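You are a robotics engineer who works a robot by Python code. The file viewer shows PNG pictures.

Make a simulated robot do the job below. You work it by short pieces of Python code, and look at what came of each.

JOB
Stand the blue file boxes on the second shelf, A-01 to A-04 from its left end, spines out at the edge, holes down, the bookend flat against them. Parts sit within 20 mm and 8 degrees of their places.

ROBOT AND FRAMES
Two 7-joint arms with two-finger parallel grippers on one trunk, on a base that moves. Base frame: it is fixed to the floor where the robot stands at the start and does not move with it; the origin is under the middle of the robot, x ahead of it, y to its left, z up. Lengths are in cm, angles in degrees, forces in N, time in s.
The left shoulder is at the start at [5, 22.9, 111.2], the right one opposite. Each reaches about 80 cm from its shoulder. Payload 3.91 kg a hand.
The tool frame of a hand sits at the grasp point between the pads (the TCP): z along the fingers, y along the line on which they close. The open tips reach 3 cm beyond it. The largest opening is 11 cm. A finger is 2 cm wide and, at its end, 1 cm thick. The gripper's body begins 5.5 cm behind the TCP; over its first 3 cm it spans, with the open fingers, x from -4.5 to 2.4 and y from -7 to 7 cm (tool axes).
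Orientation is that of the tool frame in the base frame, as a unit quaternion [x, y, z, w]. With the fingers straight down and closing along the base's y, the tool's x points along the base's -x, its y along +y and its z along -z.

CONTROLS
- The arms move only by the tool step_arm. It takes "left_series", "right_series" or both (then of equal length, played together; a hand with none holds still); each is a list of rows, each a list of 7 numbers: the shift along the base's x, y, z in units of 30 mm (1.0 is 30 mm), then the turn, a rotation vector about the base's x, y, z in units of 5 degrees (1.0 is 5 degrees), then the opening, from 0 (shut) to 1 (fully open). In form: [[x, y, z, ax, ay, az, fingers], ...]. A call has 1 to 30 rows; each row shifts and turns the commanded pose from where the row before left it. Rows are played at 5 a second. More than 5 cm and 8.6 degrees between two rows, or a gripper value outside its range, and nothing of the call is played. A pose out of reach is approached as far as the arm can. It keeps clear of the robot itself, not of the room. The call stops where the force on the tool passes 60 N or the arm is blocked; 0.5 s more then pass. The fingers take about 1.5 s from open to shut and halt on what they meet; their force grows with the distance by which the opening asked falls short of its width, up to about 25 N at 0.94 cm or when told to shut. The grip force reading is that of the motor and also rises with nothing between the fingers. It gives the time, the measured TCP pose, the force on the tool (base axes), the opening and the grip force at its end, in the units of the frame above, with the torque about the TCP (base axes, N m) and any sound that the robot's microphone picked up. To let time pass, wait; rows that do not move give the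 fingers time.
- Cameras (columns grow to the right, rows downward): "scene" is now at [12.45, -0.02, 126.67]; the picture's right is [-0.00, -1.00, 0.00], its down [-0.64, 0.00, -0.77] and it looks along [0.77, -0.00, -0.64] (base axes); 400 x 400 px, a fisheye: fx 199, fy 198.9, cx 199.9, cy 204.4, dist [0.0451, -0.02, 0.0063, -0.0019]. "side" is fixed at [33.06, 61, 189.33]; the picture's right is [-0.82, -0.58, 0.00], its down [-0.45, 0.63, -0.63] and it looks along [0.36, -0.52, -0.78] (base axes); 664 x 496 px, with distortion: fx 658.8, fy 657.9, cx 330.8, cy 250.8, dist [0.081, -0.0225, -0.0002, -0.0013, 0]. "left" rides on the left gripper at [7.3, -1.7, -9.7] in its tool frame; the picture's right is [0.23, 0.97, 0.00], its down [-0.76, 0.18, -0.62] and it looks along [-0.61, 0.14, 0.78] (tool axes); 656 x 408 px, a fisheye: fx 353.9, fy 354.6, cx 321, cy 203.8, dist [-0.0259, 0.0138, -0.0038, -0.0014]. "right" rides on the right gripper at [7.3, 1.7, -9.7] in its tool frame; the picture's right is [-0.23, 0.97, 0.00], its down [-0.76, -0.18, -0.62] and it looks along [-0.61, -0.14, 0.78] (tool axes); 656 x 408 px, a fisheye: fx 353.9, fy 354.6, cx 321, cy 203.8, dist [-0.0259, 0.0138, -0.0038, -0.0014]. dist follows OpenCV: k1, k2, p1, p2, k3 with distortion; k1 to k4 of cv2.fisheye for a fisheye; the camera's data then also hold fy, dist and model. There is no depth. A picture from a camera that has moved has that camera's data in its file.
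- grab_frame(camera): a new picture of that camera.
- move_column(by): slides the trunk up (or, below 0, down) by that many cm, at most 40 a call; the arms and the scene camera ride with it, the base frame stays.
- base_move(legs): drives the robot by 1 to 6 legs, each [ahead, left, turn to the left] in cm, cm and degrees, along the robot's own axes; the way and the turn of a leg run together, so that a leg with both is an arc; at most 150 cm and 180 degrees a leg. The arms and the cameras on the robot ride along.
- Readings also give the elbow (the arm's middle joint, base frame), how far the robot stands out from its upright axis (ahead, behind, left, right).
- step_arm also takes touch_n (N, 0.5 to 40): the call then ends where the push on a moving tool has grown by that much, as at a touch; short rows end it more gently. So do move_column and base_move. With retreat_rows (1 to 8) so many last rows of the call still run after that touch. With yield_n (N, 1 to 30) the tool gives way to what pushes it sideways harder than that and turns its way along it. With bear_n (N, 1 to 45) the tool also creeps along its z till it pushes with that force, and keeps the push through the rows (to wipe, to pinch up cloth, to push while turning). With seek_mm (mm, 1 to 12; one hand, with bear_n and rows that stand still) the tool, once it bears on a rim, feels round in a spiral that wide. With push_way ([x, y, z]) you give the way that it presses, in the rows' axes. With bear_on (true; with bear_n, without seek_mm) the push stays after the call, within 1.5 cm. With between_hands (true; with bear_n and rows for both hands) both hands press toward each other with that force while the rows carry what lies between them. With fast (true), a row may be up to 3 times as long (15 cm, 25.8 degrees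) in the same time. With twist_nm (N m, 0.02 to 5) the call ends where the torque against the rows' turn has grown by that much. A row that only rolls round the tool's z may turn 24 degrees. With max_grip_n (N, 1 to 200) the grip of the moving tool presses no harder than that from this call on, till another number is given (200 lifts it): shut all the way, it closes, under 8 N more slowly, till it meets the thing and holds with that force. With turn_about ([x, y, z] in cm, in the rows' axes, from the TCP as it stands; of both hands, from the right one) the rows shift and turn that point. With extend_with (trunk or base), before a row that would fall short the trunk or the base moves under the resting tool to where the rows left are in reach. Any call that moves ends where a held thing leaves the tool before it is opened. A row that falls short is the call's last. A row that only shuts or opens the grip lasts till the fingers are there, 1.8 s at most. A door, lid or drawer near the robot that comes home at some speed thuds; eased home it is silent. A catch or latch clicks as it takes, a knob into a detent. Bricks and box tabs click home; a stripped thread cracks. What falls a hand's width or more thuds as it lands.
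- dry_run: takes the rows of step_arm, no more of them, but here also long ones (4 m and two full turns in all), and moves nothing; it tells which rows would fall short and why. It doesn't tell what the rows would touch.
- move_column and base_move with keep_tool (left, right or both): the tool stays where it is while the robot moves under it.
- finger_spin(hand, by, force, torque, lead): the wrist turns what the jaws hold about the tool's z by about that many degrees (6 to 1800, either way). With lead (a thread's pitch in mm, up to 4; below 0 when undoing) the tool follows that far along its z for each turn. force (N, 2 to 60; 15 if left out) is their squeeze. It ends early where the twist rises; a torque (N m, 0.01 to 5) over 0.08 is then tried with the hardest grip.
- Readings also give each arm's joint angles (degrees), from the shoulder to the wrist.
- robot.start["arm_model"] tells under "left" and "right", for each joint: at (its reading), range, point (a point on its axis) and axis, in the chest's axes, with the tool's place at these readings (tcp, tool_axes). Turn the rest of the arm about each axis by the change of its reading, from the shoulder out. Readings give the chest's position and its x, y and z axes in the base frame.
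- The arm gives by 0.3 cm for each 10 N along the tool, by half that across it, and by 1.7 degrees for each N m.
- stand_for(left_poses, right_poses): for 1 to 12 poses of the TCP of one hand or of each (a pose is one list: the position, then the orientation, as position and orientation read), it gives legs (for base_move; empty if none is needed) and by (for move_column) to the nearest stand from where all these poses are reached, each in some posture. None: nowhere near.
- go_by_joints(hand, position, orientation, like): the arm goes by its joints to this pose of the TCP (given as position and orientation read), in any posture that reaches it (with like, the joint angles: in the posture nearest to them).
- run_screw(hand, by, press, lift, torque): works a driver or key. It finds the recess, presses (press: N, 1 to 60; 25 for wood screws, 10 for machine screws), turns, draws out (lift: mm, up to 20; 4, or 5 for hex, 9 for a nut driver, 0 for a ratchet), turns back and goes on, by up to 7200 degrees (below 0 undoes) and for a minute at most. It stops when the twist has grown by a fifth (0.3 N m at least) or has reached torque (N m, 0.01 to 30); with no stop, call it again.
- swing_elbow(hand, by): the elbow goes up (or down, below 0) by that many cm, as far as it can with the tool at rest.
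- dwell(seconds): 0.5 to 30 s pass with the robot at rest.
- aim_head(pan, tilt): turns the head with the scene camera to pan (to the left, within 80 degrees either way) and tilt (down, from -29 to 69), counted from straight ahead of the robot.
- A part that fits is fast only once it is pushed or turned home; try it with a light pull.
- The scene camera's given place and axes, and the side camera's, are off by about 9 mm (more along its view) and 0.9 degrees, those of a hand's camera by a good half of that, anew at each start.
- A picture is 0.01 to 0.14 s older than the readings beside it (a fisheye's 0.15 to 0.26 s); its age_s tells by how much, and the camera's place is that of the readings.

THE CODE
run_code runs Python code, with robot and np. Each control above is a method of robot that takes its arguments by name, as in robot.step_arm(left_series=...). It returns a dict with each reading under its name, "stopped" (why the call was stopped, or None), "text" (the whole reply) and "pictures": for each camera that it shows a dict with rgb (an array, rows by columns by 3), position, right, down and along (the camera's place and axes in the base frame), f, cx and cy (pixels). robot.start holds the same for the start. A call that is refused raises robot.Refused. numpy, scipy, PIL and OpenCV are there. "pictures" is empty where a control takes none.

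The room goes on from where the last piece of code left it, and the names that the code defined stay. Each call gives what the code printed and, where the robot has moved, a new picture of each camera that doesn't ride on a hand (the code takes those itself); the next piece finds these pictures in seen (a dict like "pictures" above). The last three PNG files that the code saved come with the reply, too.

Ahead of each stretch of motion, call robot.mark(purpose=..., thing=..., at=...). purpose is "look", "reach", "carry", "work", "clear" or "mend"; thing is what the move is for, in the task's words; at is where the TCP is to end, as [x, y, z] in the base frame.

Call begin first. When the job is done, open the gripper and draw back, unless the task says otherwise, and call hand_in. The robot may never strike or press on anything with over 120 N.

Request:
begin()

```text
The code runs in /workdir/runs/start0.
t: 0.0
left_position: [38.72, 15.54, 72.07]
left_orientation: [0.0, 1.0, 0.0, 0.0]
left_ft_force: [0.0, -0.5, 0.6]
left_ft_torque: [0.0, 0.01, -0.02]
left_grip_width: 11.0
left_grip_force: 0.1
left_joint angles: [8.0, -0.1, -13.5, 106.0, 1.9, -113.7, 14.2]
left_elbow: [11.34, 22.56, 80.64]
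right_position: [24.45, -40.78, 78.36]
right_orientation: [0.0, 1.0, -0.001, 0.0]
right_ft_force: [-0.1, -0.8, -0.9]
right_ft_torque: [0.01, 0.02, 0.02]
right_grip_width: 10.99
right_grip_force: 0.0
right_joint angles: [13.7, 102.7, -54.2, 129.2, 72.8, -51.4, 37.6]
right_elbow: [4.85, -53.66, 116.48]
trunk travel left (down, up): [-33.2, 17.1]
robot x, y, heading: [-0.15, -0.09, -0.2]
stands out: [43.1, 29.5, 29.5, 60.0]
chest position: [-0.01, 0.01, 111.0]
chest axes: [[1.0, 0.0, 0.0], [0.0, 1.0, 0.0], [0.0, 0.0, 1.0]]
head pan, tilt: [-0.1, 39.5]
at 0 s; pictures: scene, side
```

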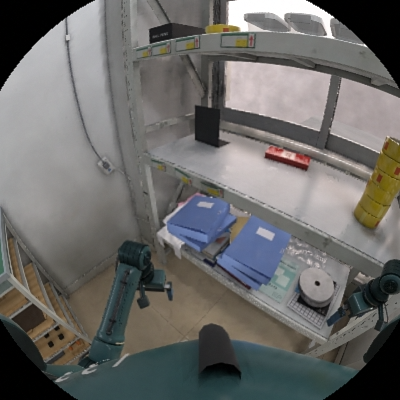

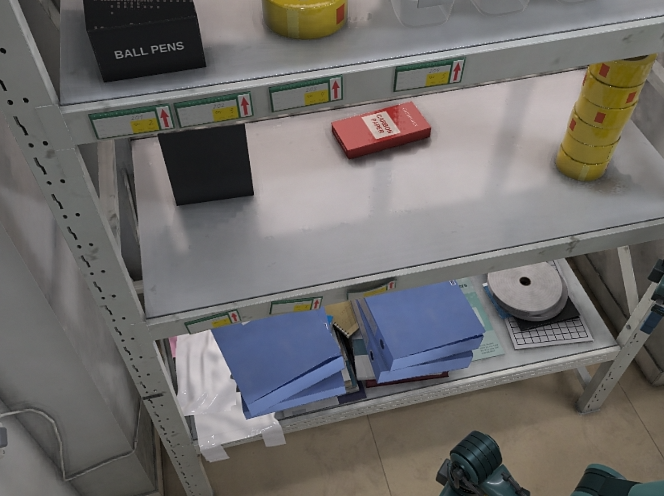

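```python
import numpy as np, cv2, json
from PIL import Image
print(robot.start.keys())
for k,v in robot.start.items():
    if k not in ('pictures','text'): print(k, v)
P0=robot.start['pictures']
for c,p in P0.items():
    print(c,{k:(v if k!='rgb' else v.shape) for k,v in p.items()})
def save(p,name,crop=None,s=1):
    im=p['rgb'] if isinstance(p,dict) else p
    if crop: im=im[crop[1]:crop[3],crop[0]:crop[2]]
    im=cv2.resize(im,None,fx=s,fy=s,interpolation=cv2.INTER_CUBIC)
    Image.fromarray(im).save(name)
save(P0['scene'],'a.png',None,3)
save(P0['side'],'b.png',None,2)
L=robot.grab_frame(camera='left');R=robot.grab_frame(camera='right')
print(L.keys())
save(np.vstack([L['pictures']['left']['rgb'],R['pictures']['right']['rgb']]),'c.png',None,1.5)
```

```text
dict_keys(['stopped', 'text', 't', 'left_position', 'left_orientation', 'left_ft_force', 'left_ft_torque', 'left_grip_width', 'left_grip_force', 'left_joint angles', 'left_elbow', 'right_position', 'right_orientation', 'right_ft_force', 'right_ft_torque', 'right_grip_width', 'right_grip_force', 'right_joint angles', 'right_elbow', 'trunk travel left (down, up)', 'robot x, y, heading', 'stands out', 'chest position', 'chest axes', 'head pan, tilt', 'pictures', 'arm_model'])
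stopped None
t 0.0
left_position [38.72, 15.54, 72.07]
left_orientation [0.0, 1.0, 0.0, 0.0]
left_ft_force [0.0, -0.5, 0.6]
left_ft_torque [0.0, 0.01, -0.02]
left_grip_width 11.0
left_grip_force 0.1
left_joint angles [8.0, -0.1, -13.5, 106.0, 1.9, -113.7, 14.2]
left_elbow [11.34, 22.56, 80.64]
right_position [24.45, -40.78, 78.36]
right_orientation [0.0, 1.0, -0.001, 0.0]
right_ft_force [-0.1, -0.8, -0.9]
right_ft_torque [0.01, 0.02, 0.02]
right_grip_width 10.99
right_grip_force 0.0
right_joint angles [13.7, 102.7, -54.2, 129.2, 72.8, -51.4, 37.6]
right_elbow [4.85, -53.66, 116.48]
trunk travel left (down, up) [-33.2, 17.1]
robot x, y, heading [-0.15, -0.09, -0.2]
stands out [43.1, 29.5, 29.5, 60.0]
chest position [-0.01, 0.01, 111.0]
chest axes [[1.0, 0.0, 0.0], [0.0, 1.0, 0.0], [0.0, 0.0, 1.0]]
head pan, tilt [-0.1, 39.5]
arm_model {'left': {'at': [7.97, -0.09, -13.5, 105.98, 1.93, -113.74, 14.16], 'range': [[-66.0, 170.0], [-23.0, 147.0], [-147.0, 147.0], [2.0, 144.0], [-164.0, 164.0], [-115.0, 115.0], [-172.0, 172.0]], 'point': [[5.0, 16.46, 0.0], [5.0, 22.9, 0.0], [6.29, 22.89, -9.21], [11.22, 22.39, -30.43], [20.54, 20.1, -28.39], [38.65, 15.53, -20.18], [38.65, 15.53, -25.68]], 'axis': [[0.0, -1.0, 0.0], [0.9903, 0.0, 0.1387], [-0.1387, 0.0015, 0.9903], [-0.2314, -0.9724, -0.0309], [-0.8875, 0.224, -0.4027], [-0.2447, -0.9696, -0.0001], [0.0, -0.0001, 1.0]], 'slides': [False, False, False, False, False, False, False], 'tcp': [38.65, 15.54, -39.18], 'tool_axes': [[-1.0, 0.0001, 0.0], [0.0001, 1.0, 0.0001], [0.0, 0.0001, -1.0]]}, 'right': {'at': [13.73, 102.75, -54.19, 129.17, 72.8, -51.44, 37.61], 'range': [[-66.0, 170.0], [-23.0, 147.0], [-147.0, 147.0], [2.0, 144.0], [-164.0, 164.0], [-115.0, 115.0], [-172.0, 172.0]], 'point': [[5.0, -16.46, 0.0], [5.0, -22.9, 0.0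], [4.51, -31.97, 1.99], [4.89, -53.49, 5.39], [11.71, -50.65, -1.06], [24.34, -40.91, -13.78], [24.34, -40.91, -19.28]], 'axis': [[0.0, -1.0, 0.0], [-0.9714, 0.0, -0.2374], [-0.0524, -0.9754, 0.2143], [0.6522, 0.1291, 0.747], [0.6194, 0.4774, -0.6233], [0.6104, -0.7921, -0.0001], [0.0, 0.0001, -1.0]], 'slides': [False, False, False, False, False, False, False], 'tcp': [24.34, -40.91, -32.78], 'tool_axes': [[-1.0, -0.0002, 0.0], [-0.0002, 1.0, 0.0001], [0.0, 0.0001, -1.0]]}}
scene {'position': array([ 1.2450e+01, -2.0000e-02,  1.2667e+02]), 'right': array([-0.0021, -1.    ,  0.    ]), 'down': array([-0.6366,  0.0013, -0.7712]), 'along': array([ 0.7712, -0.0016, -0.6366]), 'f': 199.0, 'cx': 199.9, 'cy': 204.4, 'fy': 198.9, 'dist': array([ 0.0451, -0.02  ,  0.0063, -0.0019]), 'model': 'fisheye', 'age_s': 0.214, 'rgb': (400, 400, 3)}
right {'position': array([ 17.29, -39.42,  88.  ]), 'right': array([ 0.2267,  0.974 , -0.0011]), 'down': array([ 0.7624, -0.1768,  0.6225]), 'along': array([ 0.606 , -0.1419, -0.7827]), 'f': 353.9, 'cx': 321.0, 'cy': 203.8, 'fy': 354.6, 'dist': array([-0.0259,  0.0138, -0.0038, -0.0014]), 'model': 'fisheye', 'age_s': 0.236, 'rgb': (408, 656, 3)}
left {'position': array([31.29, 13.78, 81.7 ]), 'right': array([-0.2265,  0.9741,  0.0021]), 'down': array([0.762 , 0.1758, 0.6232]), 'along': array([ 0.6067,  0.1427, -0.782 ]), 'f': 353.9, 'cx': 321.0, 'cy': 203.8, 'fy': 354.6, 'dist': array([-0.0259,  0.0138, -0.0038, -0.0014]), 'model': 'fisheye', 'age_s': 0.18, 'rgb': (408, 656, 3)}
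side {'position': array([ 33.06,  61.  , 189.33]), 'right': array([-0.8164, -0.5775,  0.    ]), 'down': array([-0.4476,  0.6327, -0.632 ]), 'along': array([ 0.365 , -0.5159, -0.775 ]), 'f': 658.8, 'cx': 330.8, 'cy': 250.8, 'fy': 657.9, 'dist': array([ 0.081 , -0.0225, -0.0002, -0.0013,  0.    ]), 'model': 'radial', 'age_s': 0.125, 'rgb': (496, 664, 3)}
dict_keys(['stopped', 'text', 'taken', 'pictures'])
at 0 s; pictures: a.png, b.png, c.png
```

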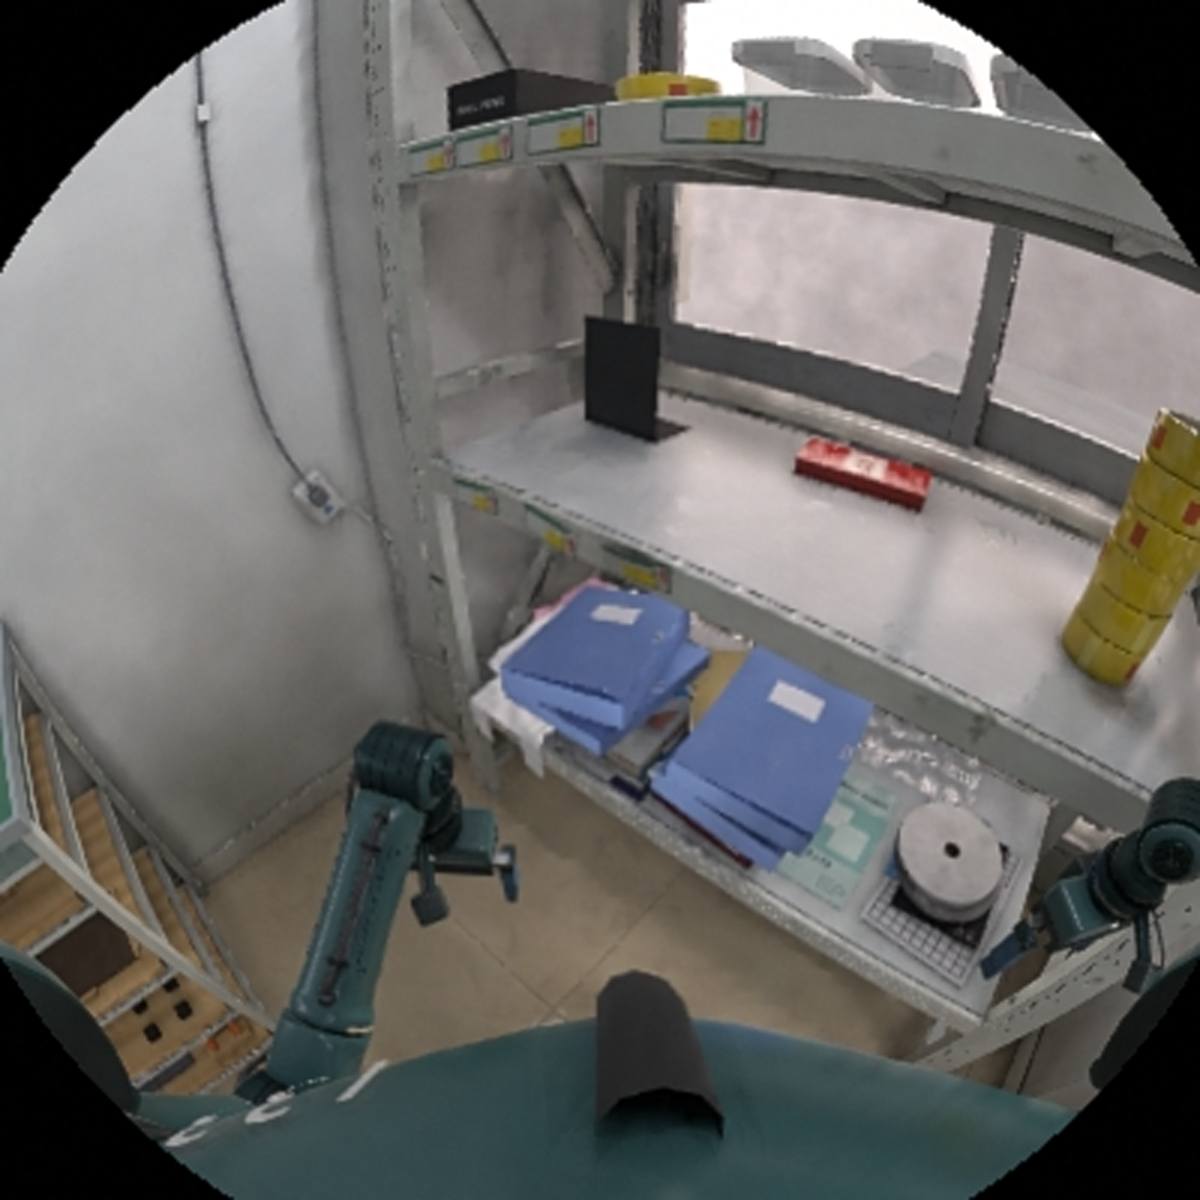

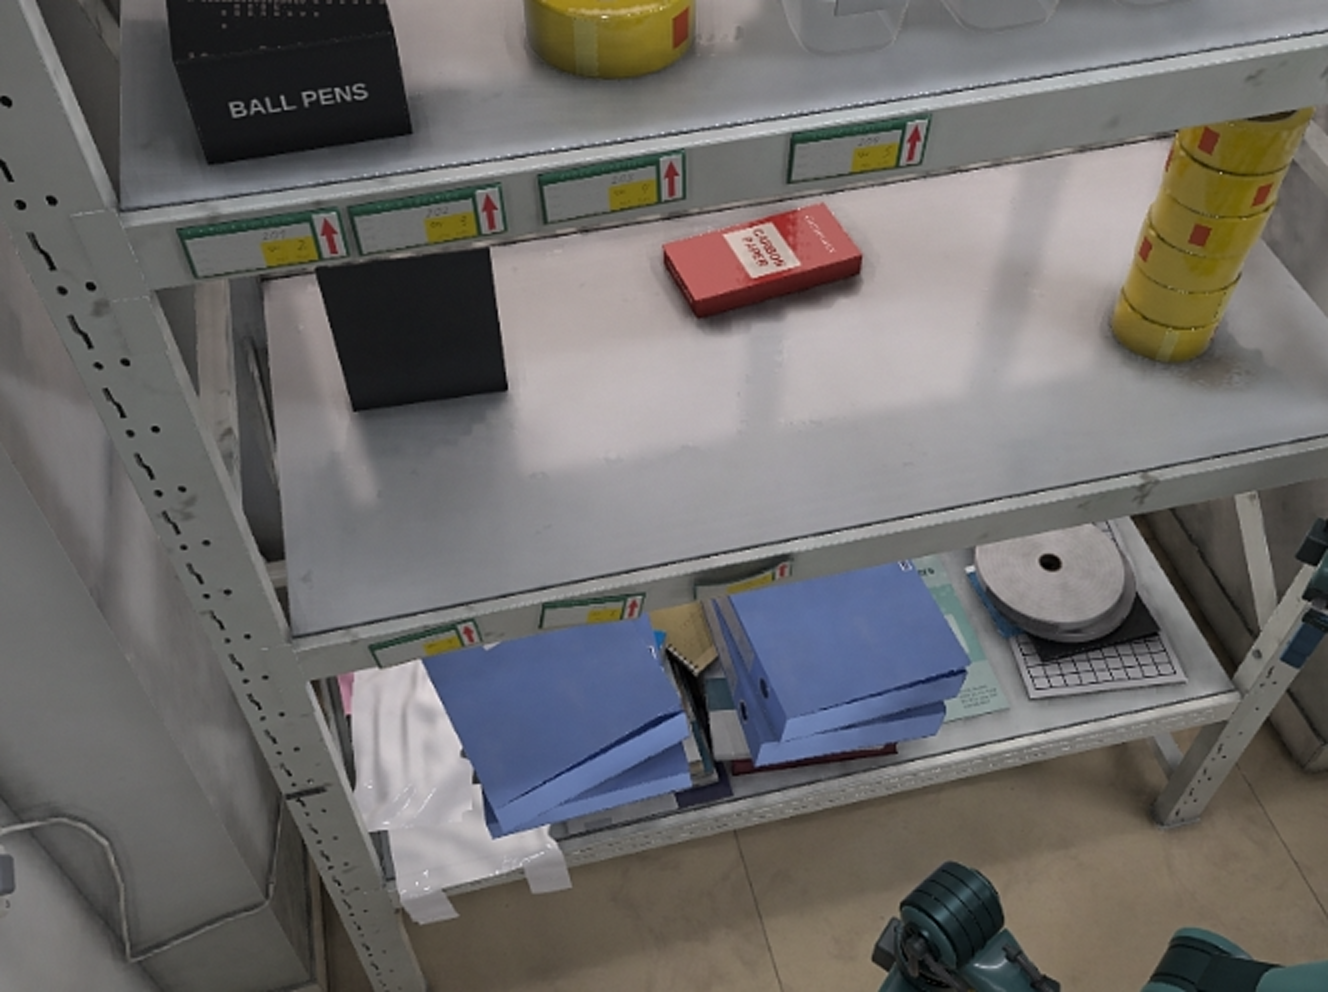

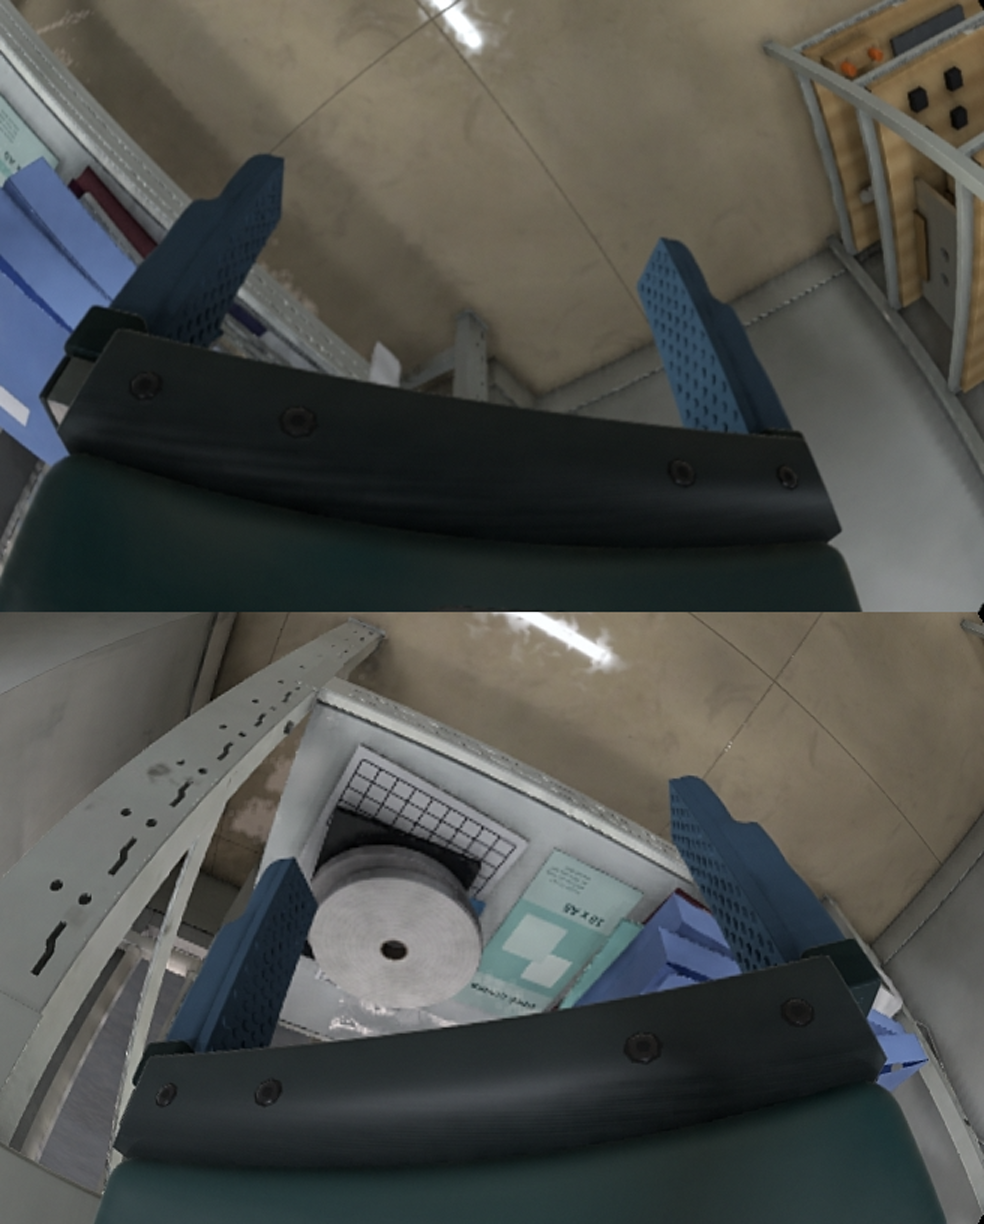

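```python
from scipy.spatial.transform import Rotation as Rot
from scipy.optimize import least_squares
def camM(p): return np.array([p['right'],p['down'],p['along']],float).T
def Kmat(p): return np.array([[p['f'],0,p['cx']],[0,p['fy'],p['cy']],[0,0,1.]])
def ray(p,u,v):
    pts=np.array([[[u,v]]],float)
    if p['model']=='fisheye':
        x=(u-p['cx'])/p['f'];y=(v-p['cy'])/p['fy'];rd=np.hypot(x,y);k=p['dist'];th=rd
        for i in range(30):
            f=th*(1+k[0]*th**2+k[1]*th**4+k[2]*th**6+k[3]*th**8)-rd
            df=1+3*k[0]*th**2+5*k[1]*th**4+7*k[2]*th**6+9*k[3]*th**8
            th-=f/df
        d=np.array([x/max(rd,1e-9)*np.sin(th),y/max(rd,1e-9)*np.sin(th),np.cos(th)])
    else:
        q=cv2.undistortPoints(pts,Kmat(p),np.array(p['dist'],float))[0,0]
        d=np.array([q[0],q[1],1.]);d/=np.linalg.norm(d)
    d=camM(p)@d
    return d/np.linalg.norm(d)
def proj(p,X):
    X=np.atleast_2d(np.array(X,float));c=(X-np.array(p['position']))@camM(p)
    if p['model']=='fisheye':
        r=np.hypot(c[:,0],c[:,1]);th=np.arctan2(r,c[:,2]);k=p['dist']
        rd=th*(1+k[0]*th**2+k[1]*th**4+k[2]*th**6+k[3]*th**8)
        r=np.maximum(r,1e-9)
        return np.stack([p['cx']+p['f']*rd*c[:,0]/r,p['cy']+p['fy']*rd*c[:,1]/r],1)
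    x=c[:,0]/c[:,2];y=c[:,1]/c[:,2];k1,k2,p1,p2,k3=p['dist'];r2=x*x+y*y
    f=1+k1*r2+k2*r2**2+k3*r2**3
    return np.stack([p['cx']+p['f']*(x*f+2*p1*x*y+p2*(r2+2*x*x)),p['cy']+p['fy']*(y*f+p1*(r2+2*y*y)+2*p2*x*y)],1)
def tri(*obs):
    A=np.zeros((3,3));b=np.zeros(3)
    for p,u,v in obs:
        d=ray(p,u,v);M=np.eye(3)-np.outer(d,d);A+=M;b+=M@np.array(p['position'])
    X=np.linalg.solve(A,b)
    res=[np.linalg.norm(np.cross(X-np.array(p['position']),ray(p,u,v))) for p,u,v in obs]
    return X.round(2),np.round(res,2)
def onz(p,u,v,z):
    d=ray(p,u,v);o=np.array(p['position']);return o+d*(z-o[2])/d[2]
def crop(p,name,box,s,pts=None,lines=None,grid=10,gamma=1.0):
    im=p['rgb'][box[1]:box[3],box[0]:box[2]]
    if gamma!=1: im=(255*(im/255.)**gamma).astype(np.uint8)
    im=cv2.resize(im,None,fx=s,fy=s,interpolation=cv2.INTER_CUBIC).copy()
    T=lambda q:(int(round((q[0]-box[0]+.5)*s-.5)),int(round((q[1]-box[1]+.5)*s-.5)))
    if grid:
        for u in range((box[0]//grid+1)*grid,box[2],grid):
            x=T((u,0))[0];cv2.line(im,(x,0),(x,8),(255,255,0),1);cv2.putText(im,str(u),(x-12,20),0,.4,(255,255,0),1)
        for v in range((box[1]//grid+1)*grid,box[3],grid):
            y=T((0,v))[1];cv2.line(im,(0,y),(8,y),(255,255,0),1);cv2.putText(im,str(v),(10,y+4),0,.4,(255,255,0),1)
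    if lines is not None:
        for ln in lines:
            a,b=ln[0],ln[1];col=ln[2] if len(ln)>2 else (255,0,0)
            q=proj(p,np.linspace(a,b,20))
            if np.abs(q).max()>5000: continue
            for i in range(19): cv2.line(im,T(q[i]),T(q[i+1]),col,1,cv2.LINE_AA)
    if pts is not None:
        for q in proj(p,pts): cv2.circle(im,T(q),4,(255,0,0),1)
    if name: Image.fromarray(im).save(name)
    return im
S0=P0['scene'];D0=P0['side']
crop(S0,'a.png',(140,170,320,310),7)
crop(D0,'b.png',(190,260,500,440),4.5,grid=20)
o=[('shelf front-left',(443,460),(296,639)),('bookend BL',(585,419),(354,410)),('bookend BR',(656,440),(508,390)),('bookend TR',(660,326),(491,248)),('bookend TL',(586,317),(317,268)),
('red FL bottom',(795,472),(698,318)),('red FR bottom',(922,510),(861,272)),('reel',(951,850),(1050,563)),('low shelf FR',(985,1018),(1236,690)),
('Rtop FL',(668,760),(786,719)),('Rtop FR',(810,834),(968,662)),('Ltop FL',(501,668),(494,808)),('Ltop FR',(623,702),(683,710)),('top shelf FL',(410,146),(122,212))]
for n,a,b in o:
    print(n,tri((S0,a[0]/3-.33,a[1]/3-.33),(D0,b[0]/2-.25,b[1]/2-.25)))
```

```text
shelf front-left (array([99.47, 25.34, 86.95]), array([0.18, 0.18]))
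bookend BL (array([113.97,   2.37,  88.14]), array([0.26, 0.26]))
bookend BR (array([102.61,  -9.12,  88.68]), array([0.02, 0.02]))
bookend TR (array([102.51,  -9.11, 107.6 ]), array([0.22, 0.22]))
bookend TL (array([114.53,   1.92, 106.59]), array([0.39, 0.39]))
red FL bottom (array([ 92.41, -29.69,  88.63]), array([0.16, 0.16]))
red FR bottom (array([ 81.22, -46.11,  89.21]), array([0.17, 0.17]))
reel (array([ 52.23, -58.28,  43.01]), array([0.05, 0.05]))
low shelf FR (array([ 24.37, -60.41,  34.14]), array([0.16, 0.16]))
Rtop FL (array([ 65.87, -10.3 ,  54.54]), array([0.19, 0.19]))
Rtop FR (array([ 52.25, -29.48,  54.35]), array([0.32, 0.32]))
Ltop FL (array([86.91, 17.29, 53.09]), array([0.18, 0.18]))
Ltop FR (array([75.86, -3.68, 56.32]), array([0., 0.]))
top shelf FL (array([100.06,  25.32, 135.36]), array([0.1, 0.1]))
at 0 s; pictures: a.png, b.png
```

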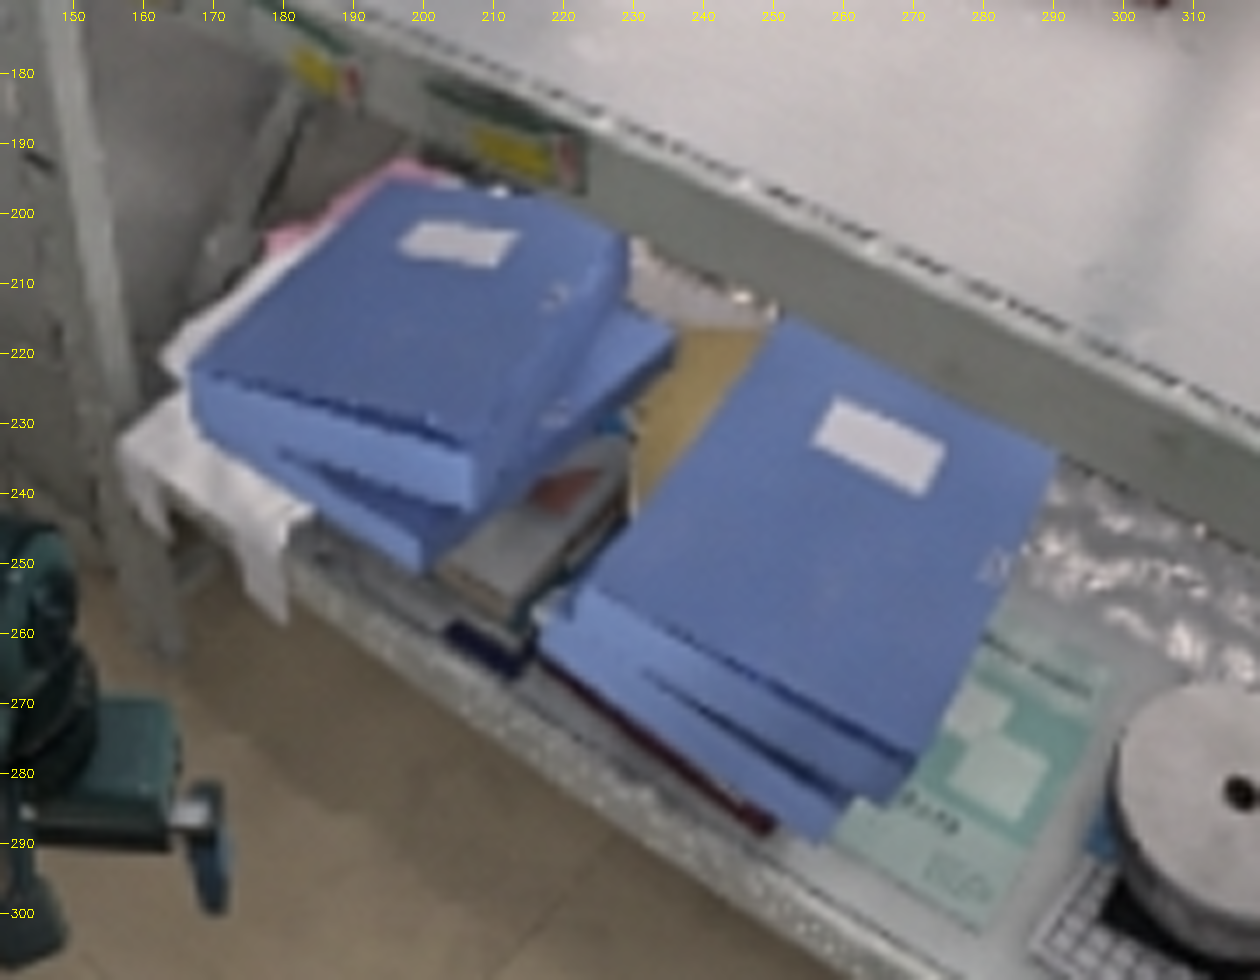

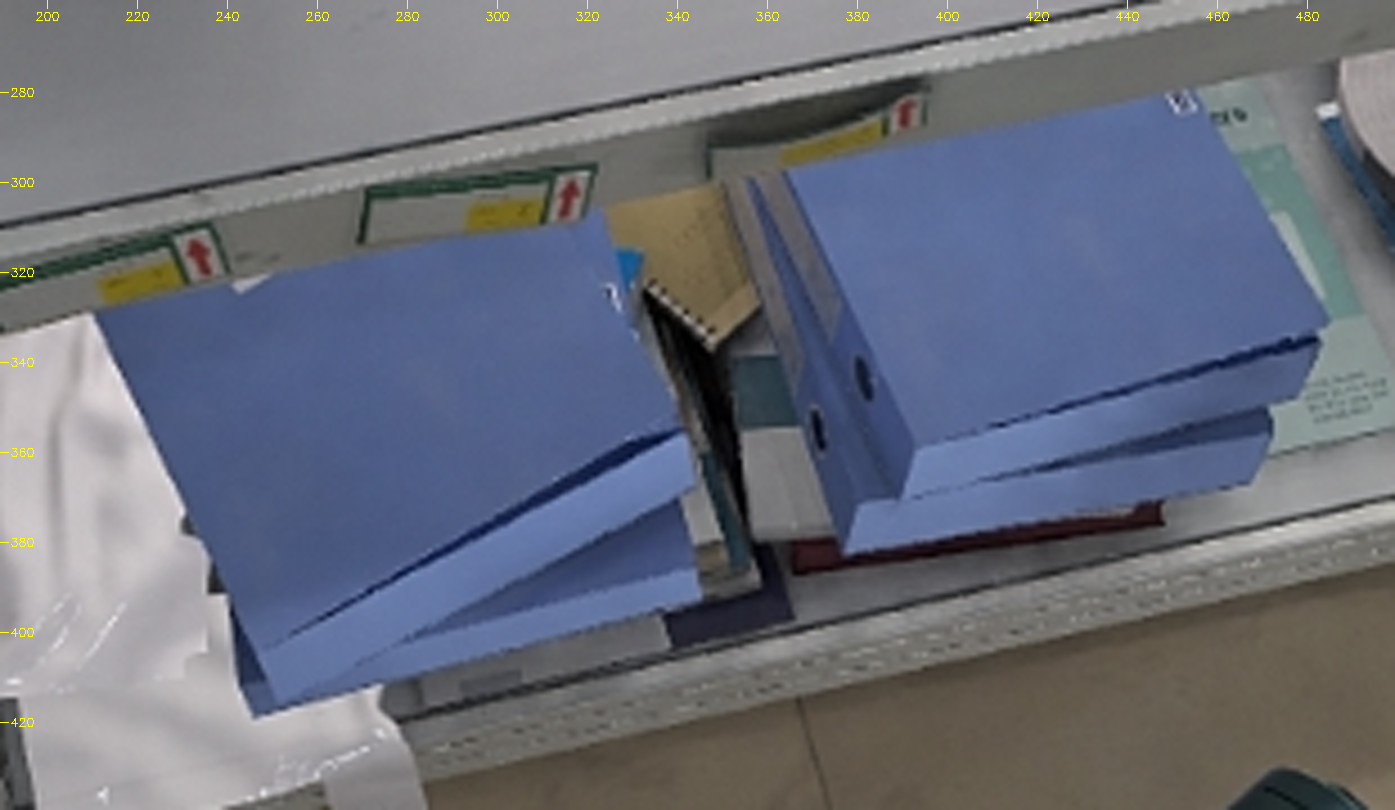

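```python
def sA(x,y): return (S0,x/3-.33,y/3-.33)
def sB(x,y): return (D0,x/2-.25,y/2-.25)
def cA(x,y): return (S0,140+(x+.5)/7-.5,170+(y+.5)/7-.5)
def cB(x,y): return (D0,190+(x+.5)/4.5-.5,260+(y+.5)/4.5-.5)
# front edge of second shelf (dark line) in both
for z in (87,88):
    A=np.array([onz(*sB(*q),z) for q in [(296,639),(700,559),(1000,499),(1326,435)]]);print(A.round(1), np.degrees(np.arctan2(*(A[-1]-A[0])[1::-1])))
    A=np.array([onz(*sA(*q),z) for q in [(443,460),(700,572),(900,668),(1100,770)]]);print(A.round(1), np.degrees(np.arctan2(*(A[-1]-A[0])[1::-1])))
th=np.radians(-41.3)
V=np.array([np.cos(th),np.sin(th),0]);U=np.array([np.sin(th),-np.cos(th),0]);Z=np.array([0,0,1.]);O=np.array([99.5,25.3,0])
RS=np.array([U,V,Z]).T
def toS(X): return (np.array(X,float)-O)@RS
def toW(s): return np.array(s,float)@RS.T+O
print('robot',toS([0,0,0]))
print('wall',toS(onz(*sA(205,885),0)),toS(onz(*sA(375,765),0)),'foot',toS(onz(*sA(490,790),0)),'cart',toS(onz(*sA(270,1015),0)),toS(onz(*sA(200,885),0)))
print('Rfoot',toS(onz(*sB(1165,825),0)))
for n,a,b in o:
    print(n,toS(tri(sA(*a),sB(*b))[0]).round(1))
o2=[('Rtop FL top',(581,583),(914,446)),('Rtop FR top',(918,750),(1330,320)),('Rtop FR bot',(888,800),(1297,397)),('Rtop FL bot',(577,617),(900,497)),('Rlow FL top',(543,626),(854,506)),('Rlow FL bot',(541,654),(843,554)),('Rlow FR top',(850,797),(1272,416)),('Rlow FR bot',(822,841),(1250,484)),
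('Ltop FL top',(189,366),(257,650)),('Ltop FR top',(476,452),(688,433)),('Ltop FR bot',(474,510),(696,486)),('Llow FR top',(419,538),(695,566)),('Llow FR bot',(422,571),(701,599)),('Llow FL bot',(200,432),(254,718)),('redbook FR bot',(768,835),(1165,526)),('navy FR',(515,682),(795,617))]
for n,a,b in o2:
    X,r=tri(cA(*a),cB(*b));print(n,toS(X).round(1),r)
for n,a in [('Rtop BL',(785,316)),('Rtop BR',(1057,460))]: print(n,toS(onz(*cA(*a),54.5)).round(1))
for n,a in [('Ltop BL',(385,180)),('Ltop BR',(630,215))]: print(n,toS(onz(*cA(*a),54.5)).round(1))
```

```text
[[ 99.3  25.5  87. ]
 [ 74.1  -3.4  87. ]
 [ 53.9 -27.   87. ]
 [ 30.7 -53.8  87. ]] -130.85990368172256
[[ 99.7  25.2  87. ]
 [ 68.1 -11.6  87. ]
 [ 51.9 -30.4  87. ]
 [ 36.7 -48.4  87. ]] -130.51998522618823
[[ 98.6  25.9  88. ]
 [ 73.7  -2.8  88. ]
 [ 53.7 -26.1  88. ]
 [ 30.7 -52.7  88. ]] -130.85990368172256
[[ 97.5  24.6  88. ]
 [ 66.7 -11.3  88. ]
 [ 50.9 -29.6  88. ]
 [ 36.1 -47.2  88. ]] -130.51998522618823
robot [ 84.67714854 -58.05273908   0.        ]
wall [-28.89689309 -76.44566884   0.        ] [-2.82578929e+01 -2.07112286e+01  1.42108547e-14] foot [ 0.30940224 -4.02117106  0.        ] cart [ 10.46835521 -79.29880769   0.        ] [-29.8392296  -77.64756325   0.        ]
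Rfoot [112.80839441  -3.11609895   0.        ]
shelf front-left [-0. -0. 87.]
bookend BL [ 7.7 26.  88.1]
bookend BR [23.8 25.1 88.7]
bookend TR [ 23.9  25.  107.6]
bookend TL [  7.6  26.7 106.6]
red FL bottom [46.  31.  88.6]
red FR bottom [65.7 33.4 89.2]
reel [94.  19.7 43. ]
low shelf FR [1.14e+02 1.00e-01 3.41e+01]
Rtop FL [48.9 -1.8 54.5]
Rtop FR [72.3  0.7 54.4]
Ltop FL [14.3 -4.2 53.1]
Ltop FR [37.4  1.4 56.3]
top shelf FL [ -0.4   0.4 135.4]
Rtop FL top [49.  -1.6 54.5] [0.19 0.19]
Rtop FR top [72.5  0.5 55.1] [0.03 0.03]
Rtop FR bot [72.2  0.9 47.4] [0.3 0.3]
Rtop FL bot [48.6 -1.4 49.6] [0.19 0.19]
Rlow FL top [46.4 -1.1 47.3] [0.66 0.66]
Rlow FL bot [46.1 -0.8 42.7] [0.22 0.22]
Rlow FR top [70.1 -0.5 47.9] [0.06 0.06]
Rlow FR bot [69.8 -0.8 41.5] [0.21 0.21]
Ltop FL top [14.3 -4.3 53.4] [0.07 0.07]
Ltop FR top [37.6  1.2 56.2] [0.09 0.09]
Ltop FR bot [38.   0.8 50.9] [0.06 0.06]
Llow FR top [36.8 -3.7 51. ] [0.04 0.04]
Llow FR bot [37.2 -3.8 47.6] [0.01 0.01]
Llow FL bot [13.4 -3.6 44.9] [0.04 0.04]
redbook FR bot [65.9  0.3 36.1] [0.16 0.16]
navy FR [43.7 -0.5 35.9] [0.08 0.08]
Rtop BL [46.1 29.1 54.5]
Rtop BR [69.9 28.9 54.5]
Ltop BL [10.8 21.5 54.5]
Ltop BR [29.5 31.5 54.5]
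at 0 s; pictures: none, as the robot has not moved
```

```python
th=np.radians(-40.8)
V=np.array([np.cos(th),np.sin(th),0]);U=np.array([np.sin(th),-np.cos(th),0]);RS=np.array([U,V,Z]).T
AM=robot.start['arm_model']
def fk(h,q):
    m=AM[h];R=np.eye(3);t=np.zeros(3);pts=[]
    for i in range(7):
        p=np.array(m['point'][i]);a=np.array(m['axis'][i]);a=a/np.linalg.norm(a)
        pts.append(R@p+t)
        Ri=Rot.from_rotvec(a*np.radians(q[i]-m['at'][i])).as_matrix()
        t=t+R@(p-Ri@p);R=R@Ri
    return R@np.array(m['tcp'])+t,R@np.array(m['tool_axes']).T,np.array(pts)
def chestS(u,v,hd,z): # hd: degrees left of the shelf normal
    a=np.radians(hd);x=np.array([-np.sin(a),np.cos(a),0]);y=np.array([-np.cos(a),-np.sin(a),0])
    return np.array([u,v,z],float),np.array([x,y,Z]).T
def ik(h,ch,p,R,q0,w=0.003):
    c,Rc=ch;pl=Rc.T@(np.array(p)-c);Rl=Rc.T@R;rg=np.array(AM[h]['range']);q0=np.clip(np.array(q0,float),rg[:,0]+1.1,rg[:,1]-1.1)
    mid=rg.mean(1);half=(rg[:,1]-rg[:,0])/2
    def f(q):
        t,Rt,_=fk(h,q)
        return np.r_[t-pl,20*Rot.from_matrix(Rt@Rl.T).as_rotvec(),w*(q-q0),0.15*((q-mid)/half)**5]
    s=least_squares(f,q0,bounds=(rg[:,0]+1,rg[:,1]-1))
    t,Rt,pts=fk(h,s.x)
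    return s.x,np.linalg.norm(s.fun[:6]),pts@Rc.T+c
def frame(z,x):
    z=np.array(z,float);z/=np.linalg.norm(z);x=np.array(x,float);x=x-z*(x@z);x/=np.linalg.norm(x)
    return np.array([x,np.cross(z,x),z]).T
def dirv(az,el): # az from +u toward +v, el up
    az,el=np.radians([az,el]);return np.array([np.cos(az)*np.cos(el),np.sin(az)*np.cos(el),np.sin(el)])
np.set_printoptions(suppress=True,precision=2,linewidth=150)
def pathik(h,ch,poses,q0,n=8):
    q=np.array(q0,float)
    t,R,_=fk(h,q);p=ch[1]@t+ch[0];R=ch[1]@R
    for p1,R1 in poses:
        rv=Rot.from_matrix(R1@R.T).as_rotvec();mx=0
        for s in np.linspace(0,1,n+1)[1:]:
            q,e,pts=ik(h,ch,p+(np.array(p1)-p)*s,Rot.from_rotvec(rv*s).as_matrix()@R,q,0.01);mx=max(mx,e)
        print(h,np.round(p1,1),'q',q.round(0),'err %.2f'%mx,'elb',pts[3].round(0),'wr',pts[5].round(0))
        p=np.array(p1,float);R=R1
    return q
qR=robot.start['right_joint angles'];qL=robot.start['left_joint angles']
print(toS([0,0,0]))
for z in (60,70,80,90): print(z,proj(S0,toW([10.5,-79.3,z]))*3,proj(S0,toW([-29.8,-77.6,z]))*3)
print('foot',toS(onz(*sA(690,427),88.3)),toS(onz(*sA(656,440),88.3)))
print('tape',toS(tri(sA(1105,682),sB(1160,362))[0]))
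print('top beam bottom',toS(tri(sA(412,182),sB(153,289))[0]),'2nd beam bottom',toS(tri(sA(447,495),sB(312,680))[0]))
ch=chestS(50,-40,30,111)
pathik('right',ch,[([45,5,102],frame(dirv(150,-15),-Z)),([30,24.5,101],frame(dirv(175.4,-15),-Z)),([21,25.3,100],frame(dirv(175.4,-15),-Z))],qR)
ch=chestS(45,-56,0,80)
a=30
def boxgrip(Rb,a): return Rb@frame(dirv(a,0),dirv(a-90,0))
Rup=np.array([[0,1,0],[0,0,1],[1,0,0]],float).T
Rz=lambda d:Rot.from_euler('z',d,degrees=True).as_matrix()
q=pathik('left',ch,[([16,-5,52],boxgrip(Rz(10),a)),([12,-30,58],boxgrip(Rz(10),a)),([10,-24,98],boxgrip(Rup,a)),([5,2,96],boxgrip(Rup,a)),([30,2,96],boxgrip(Rup,a)),([50,-4,46],boxgrip(Rz(0),a)),([45,-28,50],boxgrip(Rz(0),a))],qL)
crop(D0,'a.png',(90,230,230,420),6,grid=20)
crop(S0,'b.png',(120,90,250,190),9,gamma=0.7)
```

```text
[ 84.17 -58.79   0.  ]
60 [[ 96.17 894.33]] [[ 57.07 729.32]]
70 [[ 53.61 857.29]] [[ 28.51 690.81]]
80 [[  6.78 812.21]] [[ -0.78 647.89]]
90 [[-43.65 757.51]] [[-30.23 600.39]]
foot [24.33 34.47 88.3 ] [23.48 25.64 88.3 ]
tape [95.51 14.89 86.38]
top beam bottom [ -0.04  -0.22 129.9 ] 2nd beam bottom [ 0.14 -0.5  80.65]
right [ 45   5 102] q [ 32.  79. -40. 143.  23. -32.  59.] err 2.54 elb [ 91.  -5. 106.] wr [ 61.  -2. 107.]
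right [ 30.   24.5 101. ] q [ 61.  38. -49.  74. 109. -42. -48.] err 0.05 elb [ 71.   5. 100.] wr [ 48.  23. 106.]
right [ 21.   25.3 100. ] q [ 67.  21. -51.  55. 107. -41. -54.] err 0.00 elb [ 62.   5. 101.] wr [ 39.  24. 105.]
left [16 -5 52] q [ 19.  -2.  44.  83.  75. -94.   5.] err 0.01 elb [ 22. -39.  51.] wr [  1. -17.  52.]
left [ 12 -30  58] q [ -16.   -2.   60.  120.  109. -104.   20.] err 0.00 elb [ 21. -59.  50.] wr [ -3. -42.  58.]
left [ 10 -24  98] q [ 25.  43.  45. 143.  58. -59.  11.] err 5.26 elb [ -0. -41.  61.] wr [  5. -39.  90.]
left [ 5  2 96] q [ 42.  31.   8. 104.  31. -28.   2.] err 2.26 elb [  6. -32.  62.] wr [  5. -14.  87.]
left [30  2 96] q [ 45. -10.  -7. 111. -17. -37.   5.] err 0.01 elb [ 28. -28.  60.] wr [ 30. -14.  87.]
left [50 -4 46] q [ 13.  -7. -12.  71.  90. -47.  -6.] err 0.04 elb [ 27. -42.  50.] wr [ 34. -14.  46.]
left [ 45 -28  50] q [-33.   6. -17. 121.  88. -43.  -3.] err 0.01 elb [ 20. -66.  53.] wr [ 29. -37.  50.]
at 0 s; pictures: a.png, b.png
```

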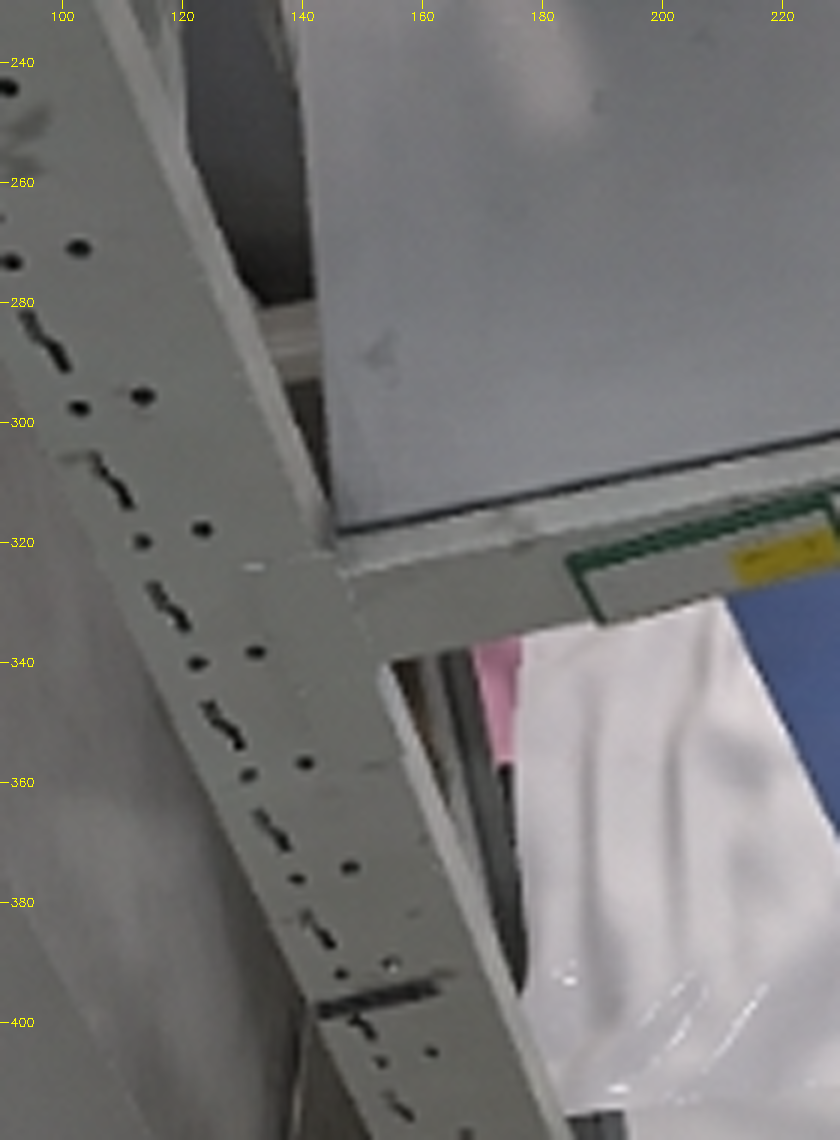

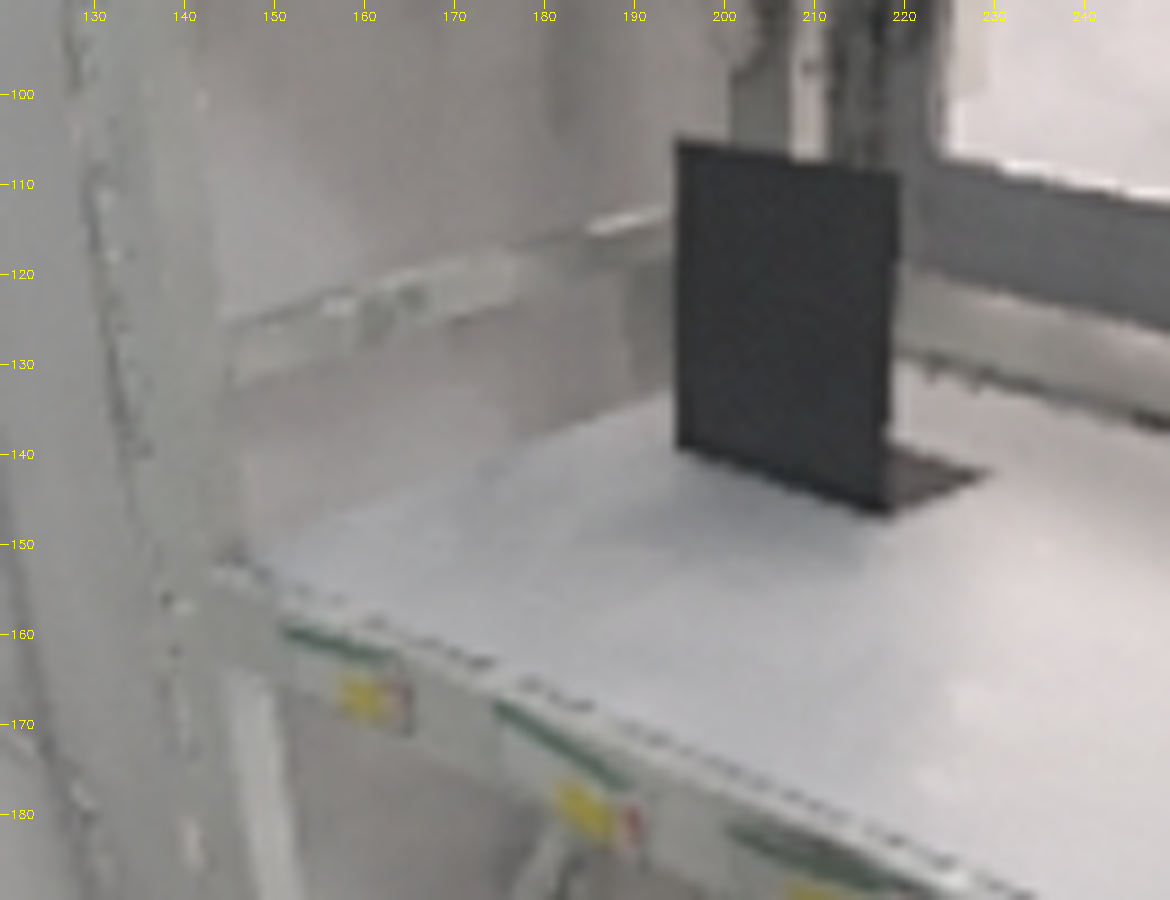

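```python
ST=dict(robot.start)
def upd(r):
    for k,v in r.items():
        if k!='pictures': ST[k]=v
    return r
def pose(h): return toS(ST[h+'_position']),RS.T@Rot.from_quat(ST[h+'_orientation']).as_matrix()
def stand():
    x,y,hd=ST['robot x, y, heading'];s=toS([x,y,0]);return s[0],s[1],hd-np.degrees(th)
def chest(): return toS(ST['chest position']),RS.T@np.array(ST['chest axes'],float).T
GR={'left':1.0,'right':1.0}
def plan(h,wps,v=3.5,w=6.5,smooth=1,start=None,n=None):
    p,R=start if start is not None else pose(h);g=GR[h]
    P=[p];Q=[R];G=[g];T=[0]
    for wp in wps:
        p1=np.array(wp[0],float) if wp[0] is not None else P[-1]
        R1=wp[1] if len(wp)>1 and wp[1] is not None else Q[-1]
        g1=wp[2] if len(wp)>2 and wp[2] is not None else G[-1]
        vv=wp[3] if len(wp)>3 else v
        t=max(np.linalg.norm(p1-P[-1])/vv,np.degrees(Rot.from_matrix(R1@Q[-1].T).magnitude())/w,abs(g1-G[-1])*6,1e-3)
        P.append(p1);Q.append(R1);G.append(g1);T.append(T[-1]+t)
    N=int(np.ceil(T[-1])) if n is None else n-2*smooth
    ts=np.linspace(0,T[-1],N+1)
    from scipy.spatial.transform import Slerp
    q=Slerp(T,Rot.from_matrix(np.array(Q)))(np.clip(ts,0,T[-1])).as_quat()
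    for i in range(1,len(q)):
        if q[i]@q[i-1]<0:q[i]*=-1
    A=np.c_[np.array([np.interp(ts,T,np.array(P)[:,k]) for k in range(3)]).T,q,np.interp(ts,T,G)]
    for i in range(smooth):
        A=np.r_[A[:1],A[:1],A,A[-1:],A[-1:]];A=.25*A[:-2]+.5*A[1:-1]+.25*A[2:]
    Rs=Rot.from_quat(A[:,3:7]).as_matrix();rows=[]
    for i in range(1,len(A)):
        d=RS@(A[i,:3]-A[i-1,:3])/3;rv=RS@np.degrees(Rot.from_matrix(Rs[i]@Rs[i-1].T).as_rotvec())/5
        rows.append([float(x) for x in np.r_[d,rv,np.clip(A[i,7],0,1)]])
    return rows
def show(r=None):
    if r is not None and r.get('stopped'): print('STOPPED',r['stopped'])
    for h in ('left','right'):
        p,R=pose(h);print(h,p,'z',R[:,2],'x',R[:,0],'F',np.array(ST[h+'_ft_force'])@RS,'T',np.array(ST[h+'_ft_torque'])@RS,'w',ST[h+'_grip_width'],ST[h+'_grip_force'],'\n    q',ST[h+'_joint angles'],'elb',toS(ST[h+'_elbow']))
    print('stand',np.round(stand(),1),'chest z',ST['chest position'][2],'t',ST['t'])
    if r is not None:
        ex=[l for l in r['text'].split('\n') if l.split(':')[0] not in ST]
        if ex: print('|'.join(ex))
        for k in r:
            if 'sound' in k or 'heard' in k: print(k,r[k])
def run(left=None,right=None,quiet=False,**kw):
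    a={}
    if left is not None and right is not None:
        n=max(len(left),len(right))
        left=left+[[0]*6+[left[-1][6]]]*(n-len(left));right=right+[[0]*6+[right[-1][6]]]*(n-len(right))
    n=len(left if left is not None else right);k=int(np.ceil(n/30));m=int(np.ceil(n/k))
    for i in range(0,n,m):
        if left is not None:a['left_series']=left[i:i+m];GR['left']=a['left_series'][-1][6]
        if right is not None:a['right_series']=right[i:i+m];GR['right']=a['right_series'][-1][6]
        r=upd(robot.step_arm(**a,**kw))
        if r['stopped']:break
    if not quiet or r['stopped']: show(r)
    return r
def dry(left=None,right=None):
    a={}
    def comp(rows):
        if len(rows)<=30:return rows
        out=[]
        for i in range(0,len(rows),2):
            b=np.array(rows[i:i+2]);R=Rot.identity()
            for x in b:R=Rot.from_rotvec(np.radians(x[3:6]*5))*R
            out.append([float(x) for x in np.r_[b[:,:3].sum(0),np.degrees(R.as_rotvec())/5,b[-1,6]]])
        return out
    if left is not None:a['left_series']=comp(left)
    if right is not None:a['right_series']=comp(right)
    r=robot.dry_run(**a);print(len(left or right),'rows:',r['text']);return r
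def mark(purpose,thing,s): robot.mark(purpose=purpose,thing=thing,at=[float(x) for x in toW(s)])
def grab(c): return robot.grab_frame(camera=c)['pictures'][c]
def leg(u,v,hd):
    u0,v0,h0=stand();c,Rc=chestS(u0,v0,h0,0);d=Rc.T@(np.array([u,v,0])-c);a=np.radians(hd-h0)
    if abs(a)>1e-3:
        M=np.array([[np.sin(a),-(1-np.cos(a))],[1-np.cos(a),np.sin(a)]])/a;d=np.linalg.solve(M,d[:2])
    return [float(d[0]),float(d[1]),float(hd-h0)]
def ride(s,R,st0,st1):
    c0,R0=chestS(*st0,0);c1,R1=chestS(*st1,0);M=R1@R0.T
    return M@(np.array(s,float)-c0)+c1,M@R
show()
Rbk=frame(dirv(175.4,-15),-Z)
st1=(52,-41,32)
pp,Rp=ride([36,21,103],Rbk,st1,stand());print(pp,Rp[:,2])
p0,R0=pose('right')
Rm=Rot.from_rotvec(Rot.from_matrix(Rp@R0.T).as_rotvec()*.55).as_matrix()@R0
wps=[([76,-12,96],Rm,.8),(pp,Rp,.6)]
rows=plan('right',wps);dry(right=rows)
pathik('right',chest(),[(w[0],w[1]) for w in wps],qR)
print(leg(*st1))
```

```text
left [ 47.1  -39.63  72.07] z [ 0.  0. -1.] x [ 0.65 -0.76  0.  ] F [0.38 0.33 0.6 ] T [-0.01 -0.01 -0.02] w 11.0 0.1 
    q [8.0, -0.1, -13.5, 106.0, 1.9, -113.7, 14.2] elb [ 59.68 -64.95  80.64]
right [ 99.06 -13.63  78.36] z [ 0.  0. -1.] x [ 0.65 -0.76  0.  ] F [ 0.67  0.45 -0.9 ] T [-0.02 -0.01  0.02] w 10.99 0.0 
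    q [13.7, 102.7, -54.2, 129.2, 72.8, -51.4, 37.6] elb [121.62 -20.06 116.48]
stand [ 84.3 -58.8  40.6] chest z 111.0 t 0.0
[ 59.24   0.07 103.  ] [-0.96 -0.07 -0.26]
17 rows: every row is in reach
right [ 76 -12  96] q [ 34.  82. -33. 134.  79. -54.  24.] err 0.00 elb [118. -17. 107.] wr [ 89. -14. 110.]
right [ 59.2   0.1 103. ] q [ 48.  44. -31.  89.  98. -49. -38.] err 0.01 elb [102. -13.  97.] wr [ 78.   1. 108.]
[33.55448070263991, 15.509004304647931, -8.599999999999994]
at 0 s; pictures: scene, side
```

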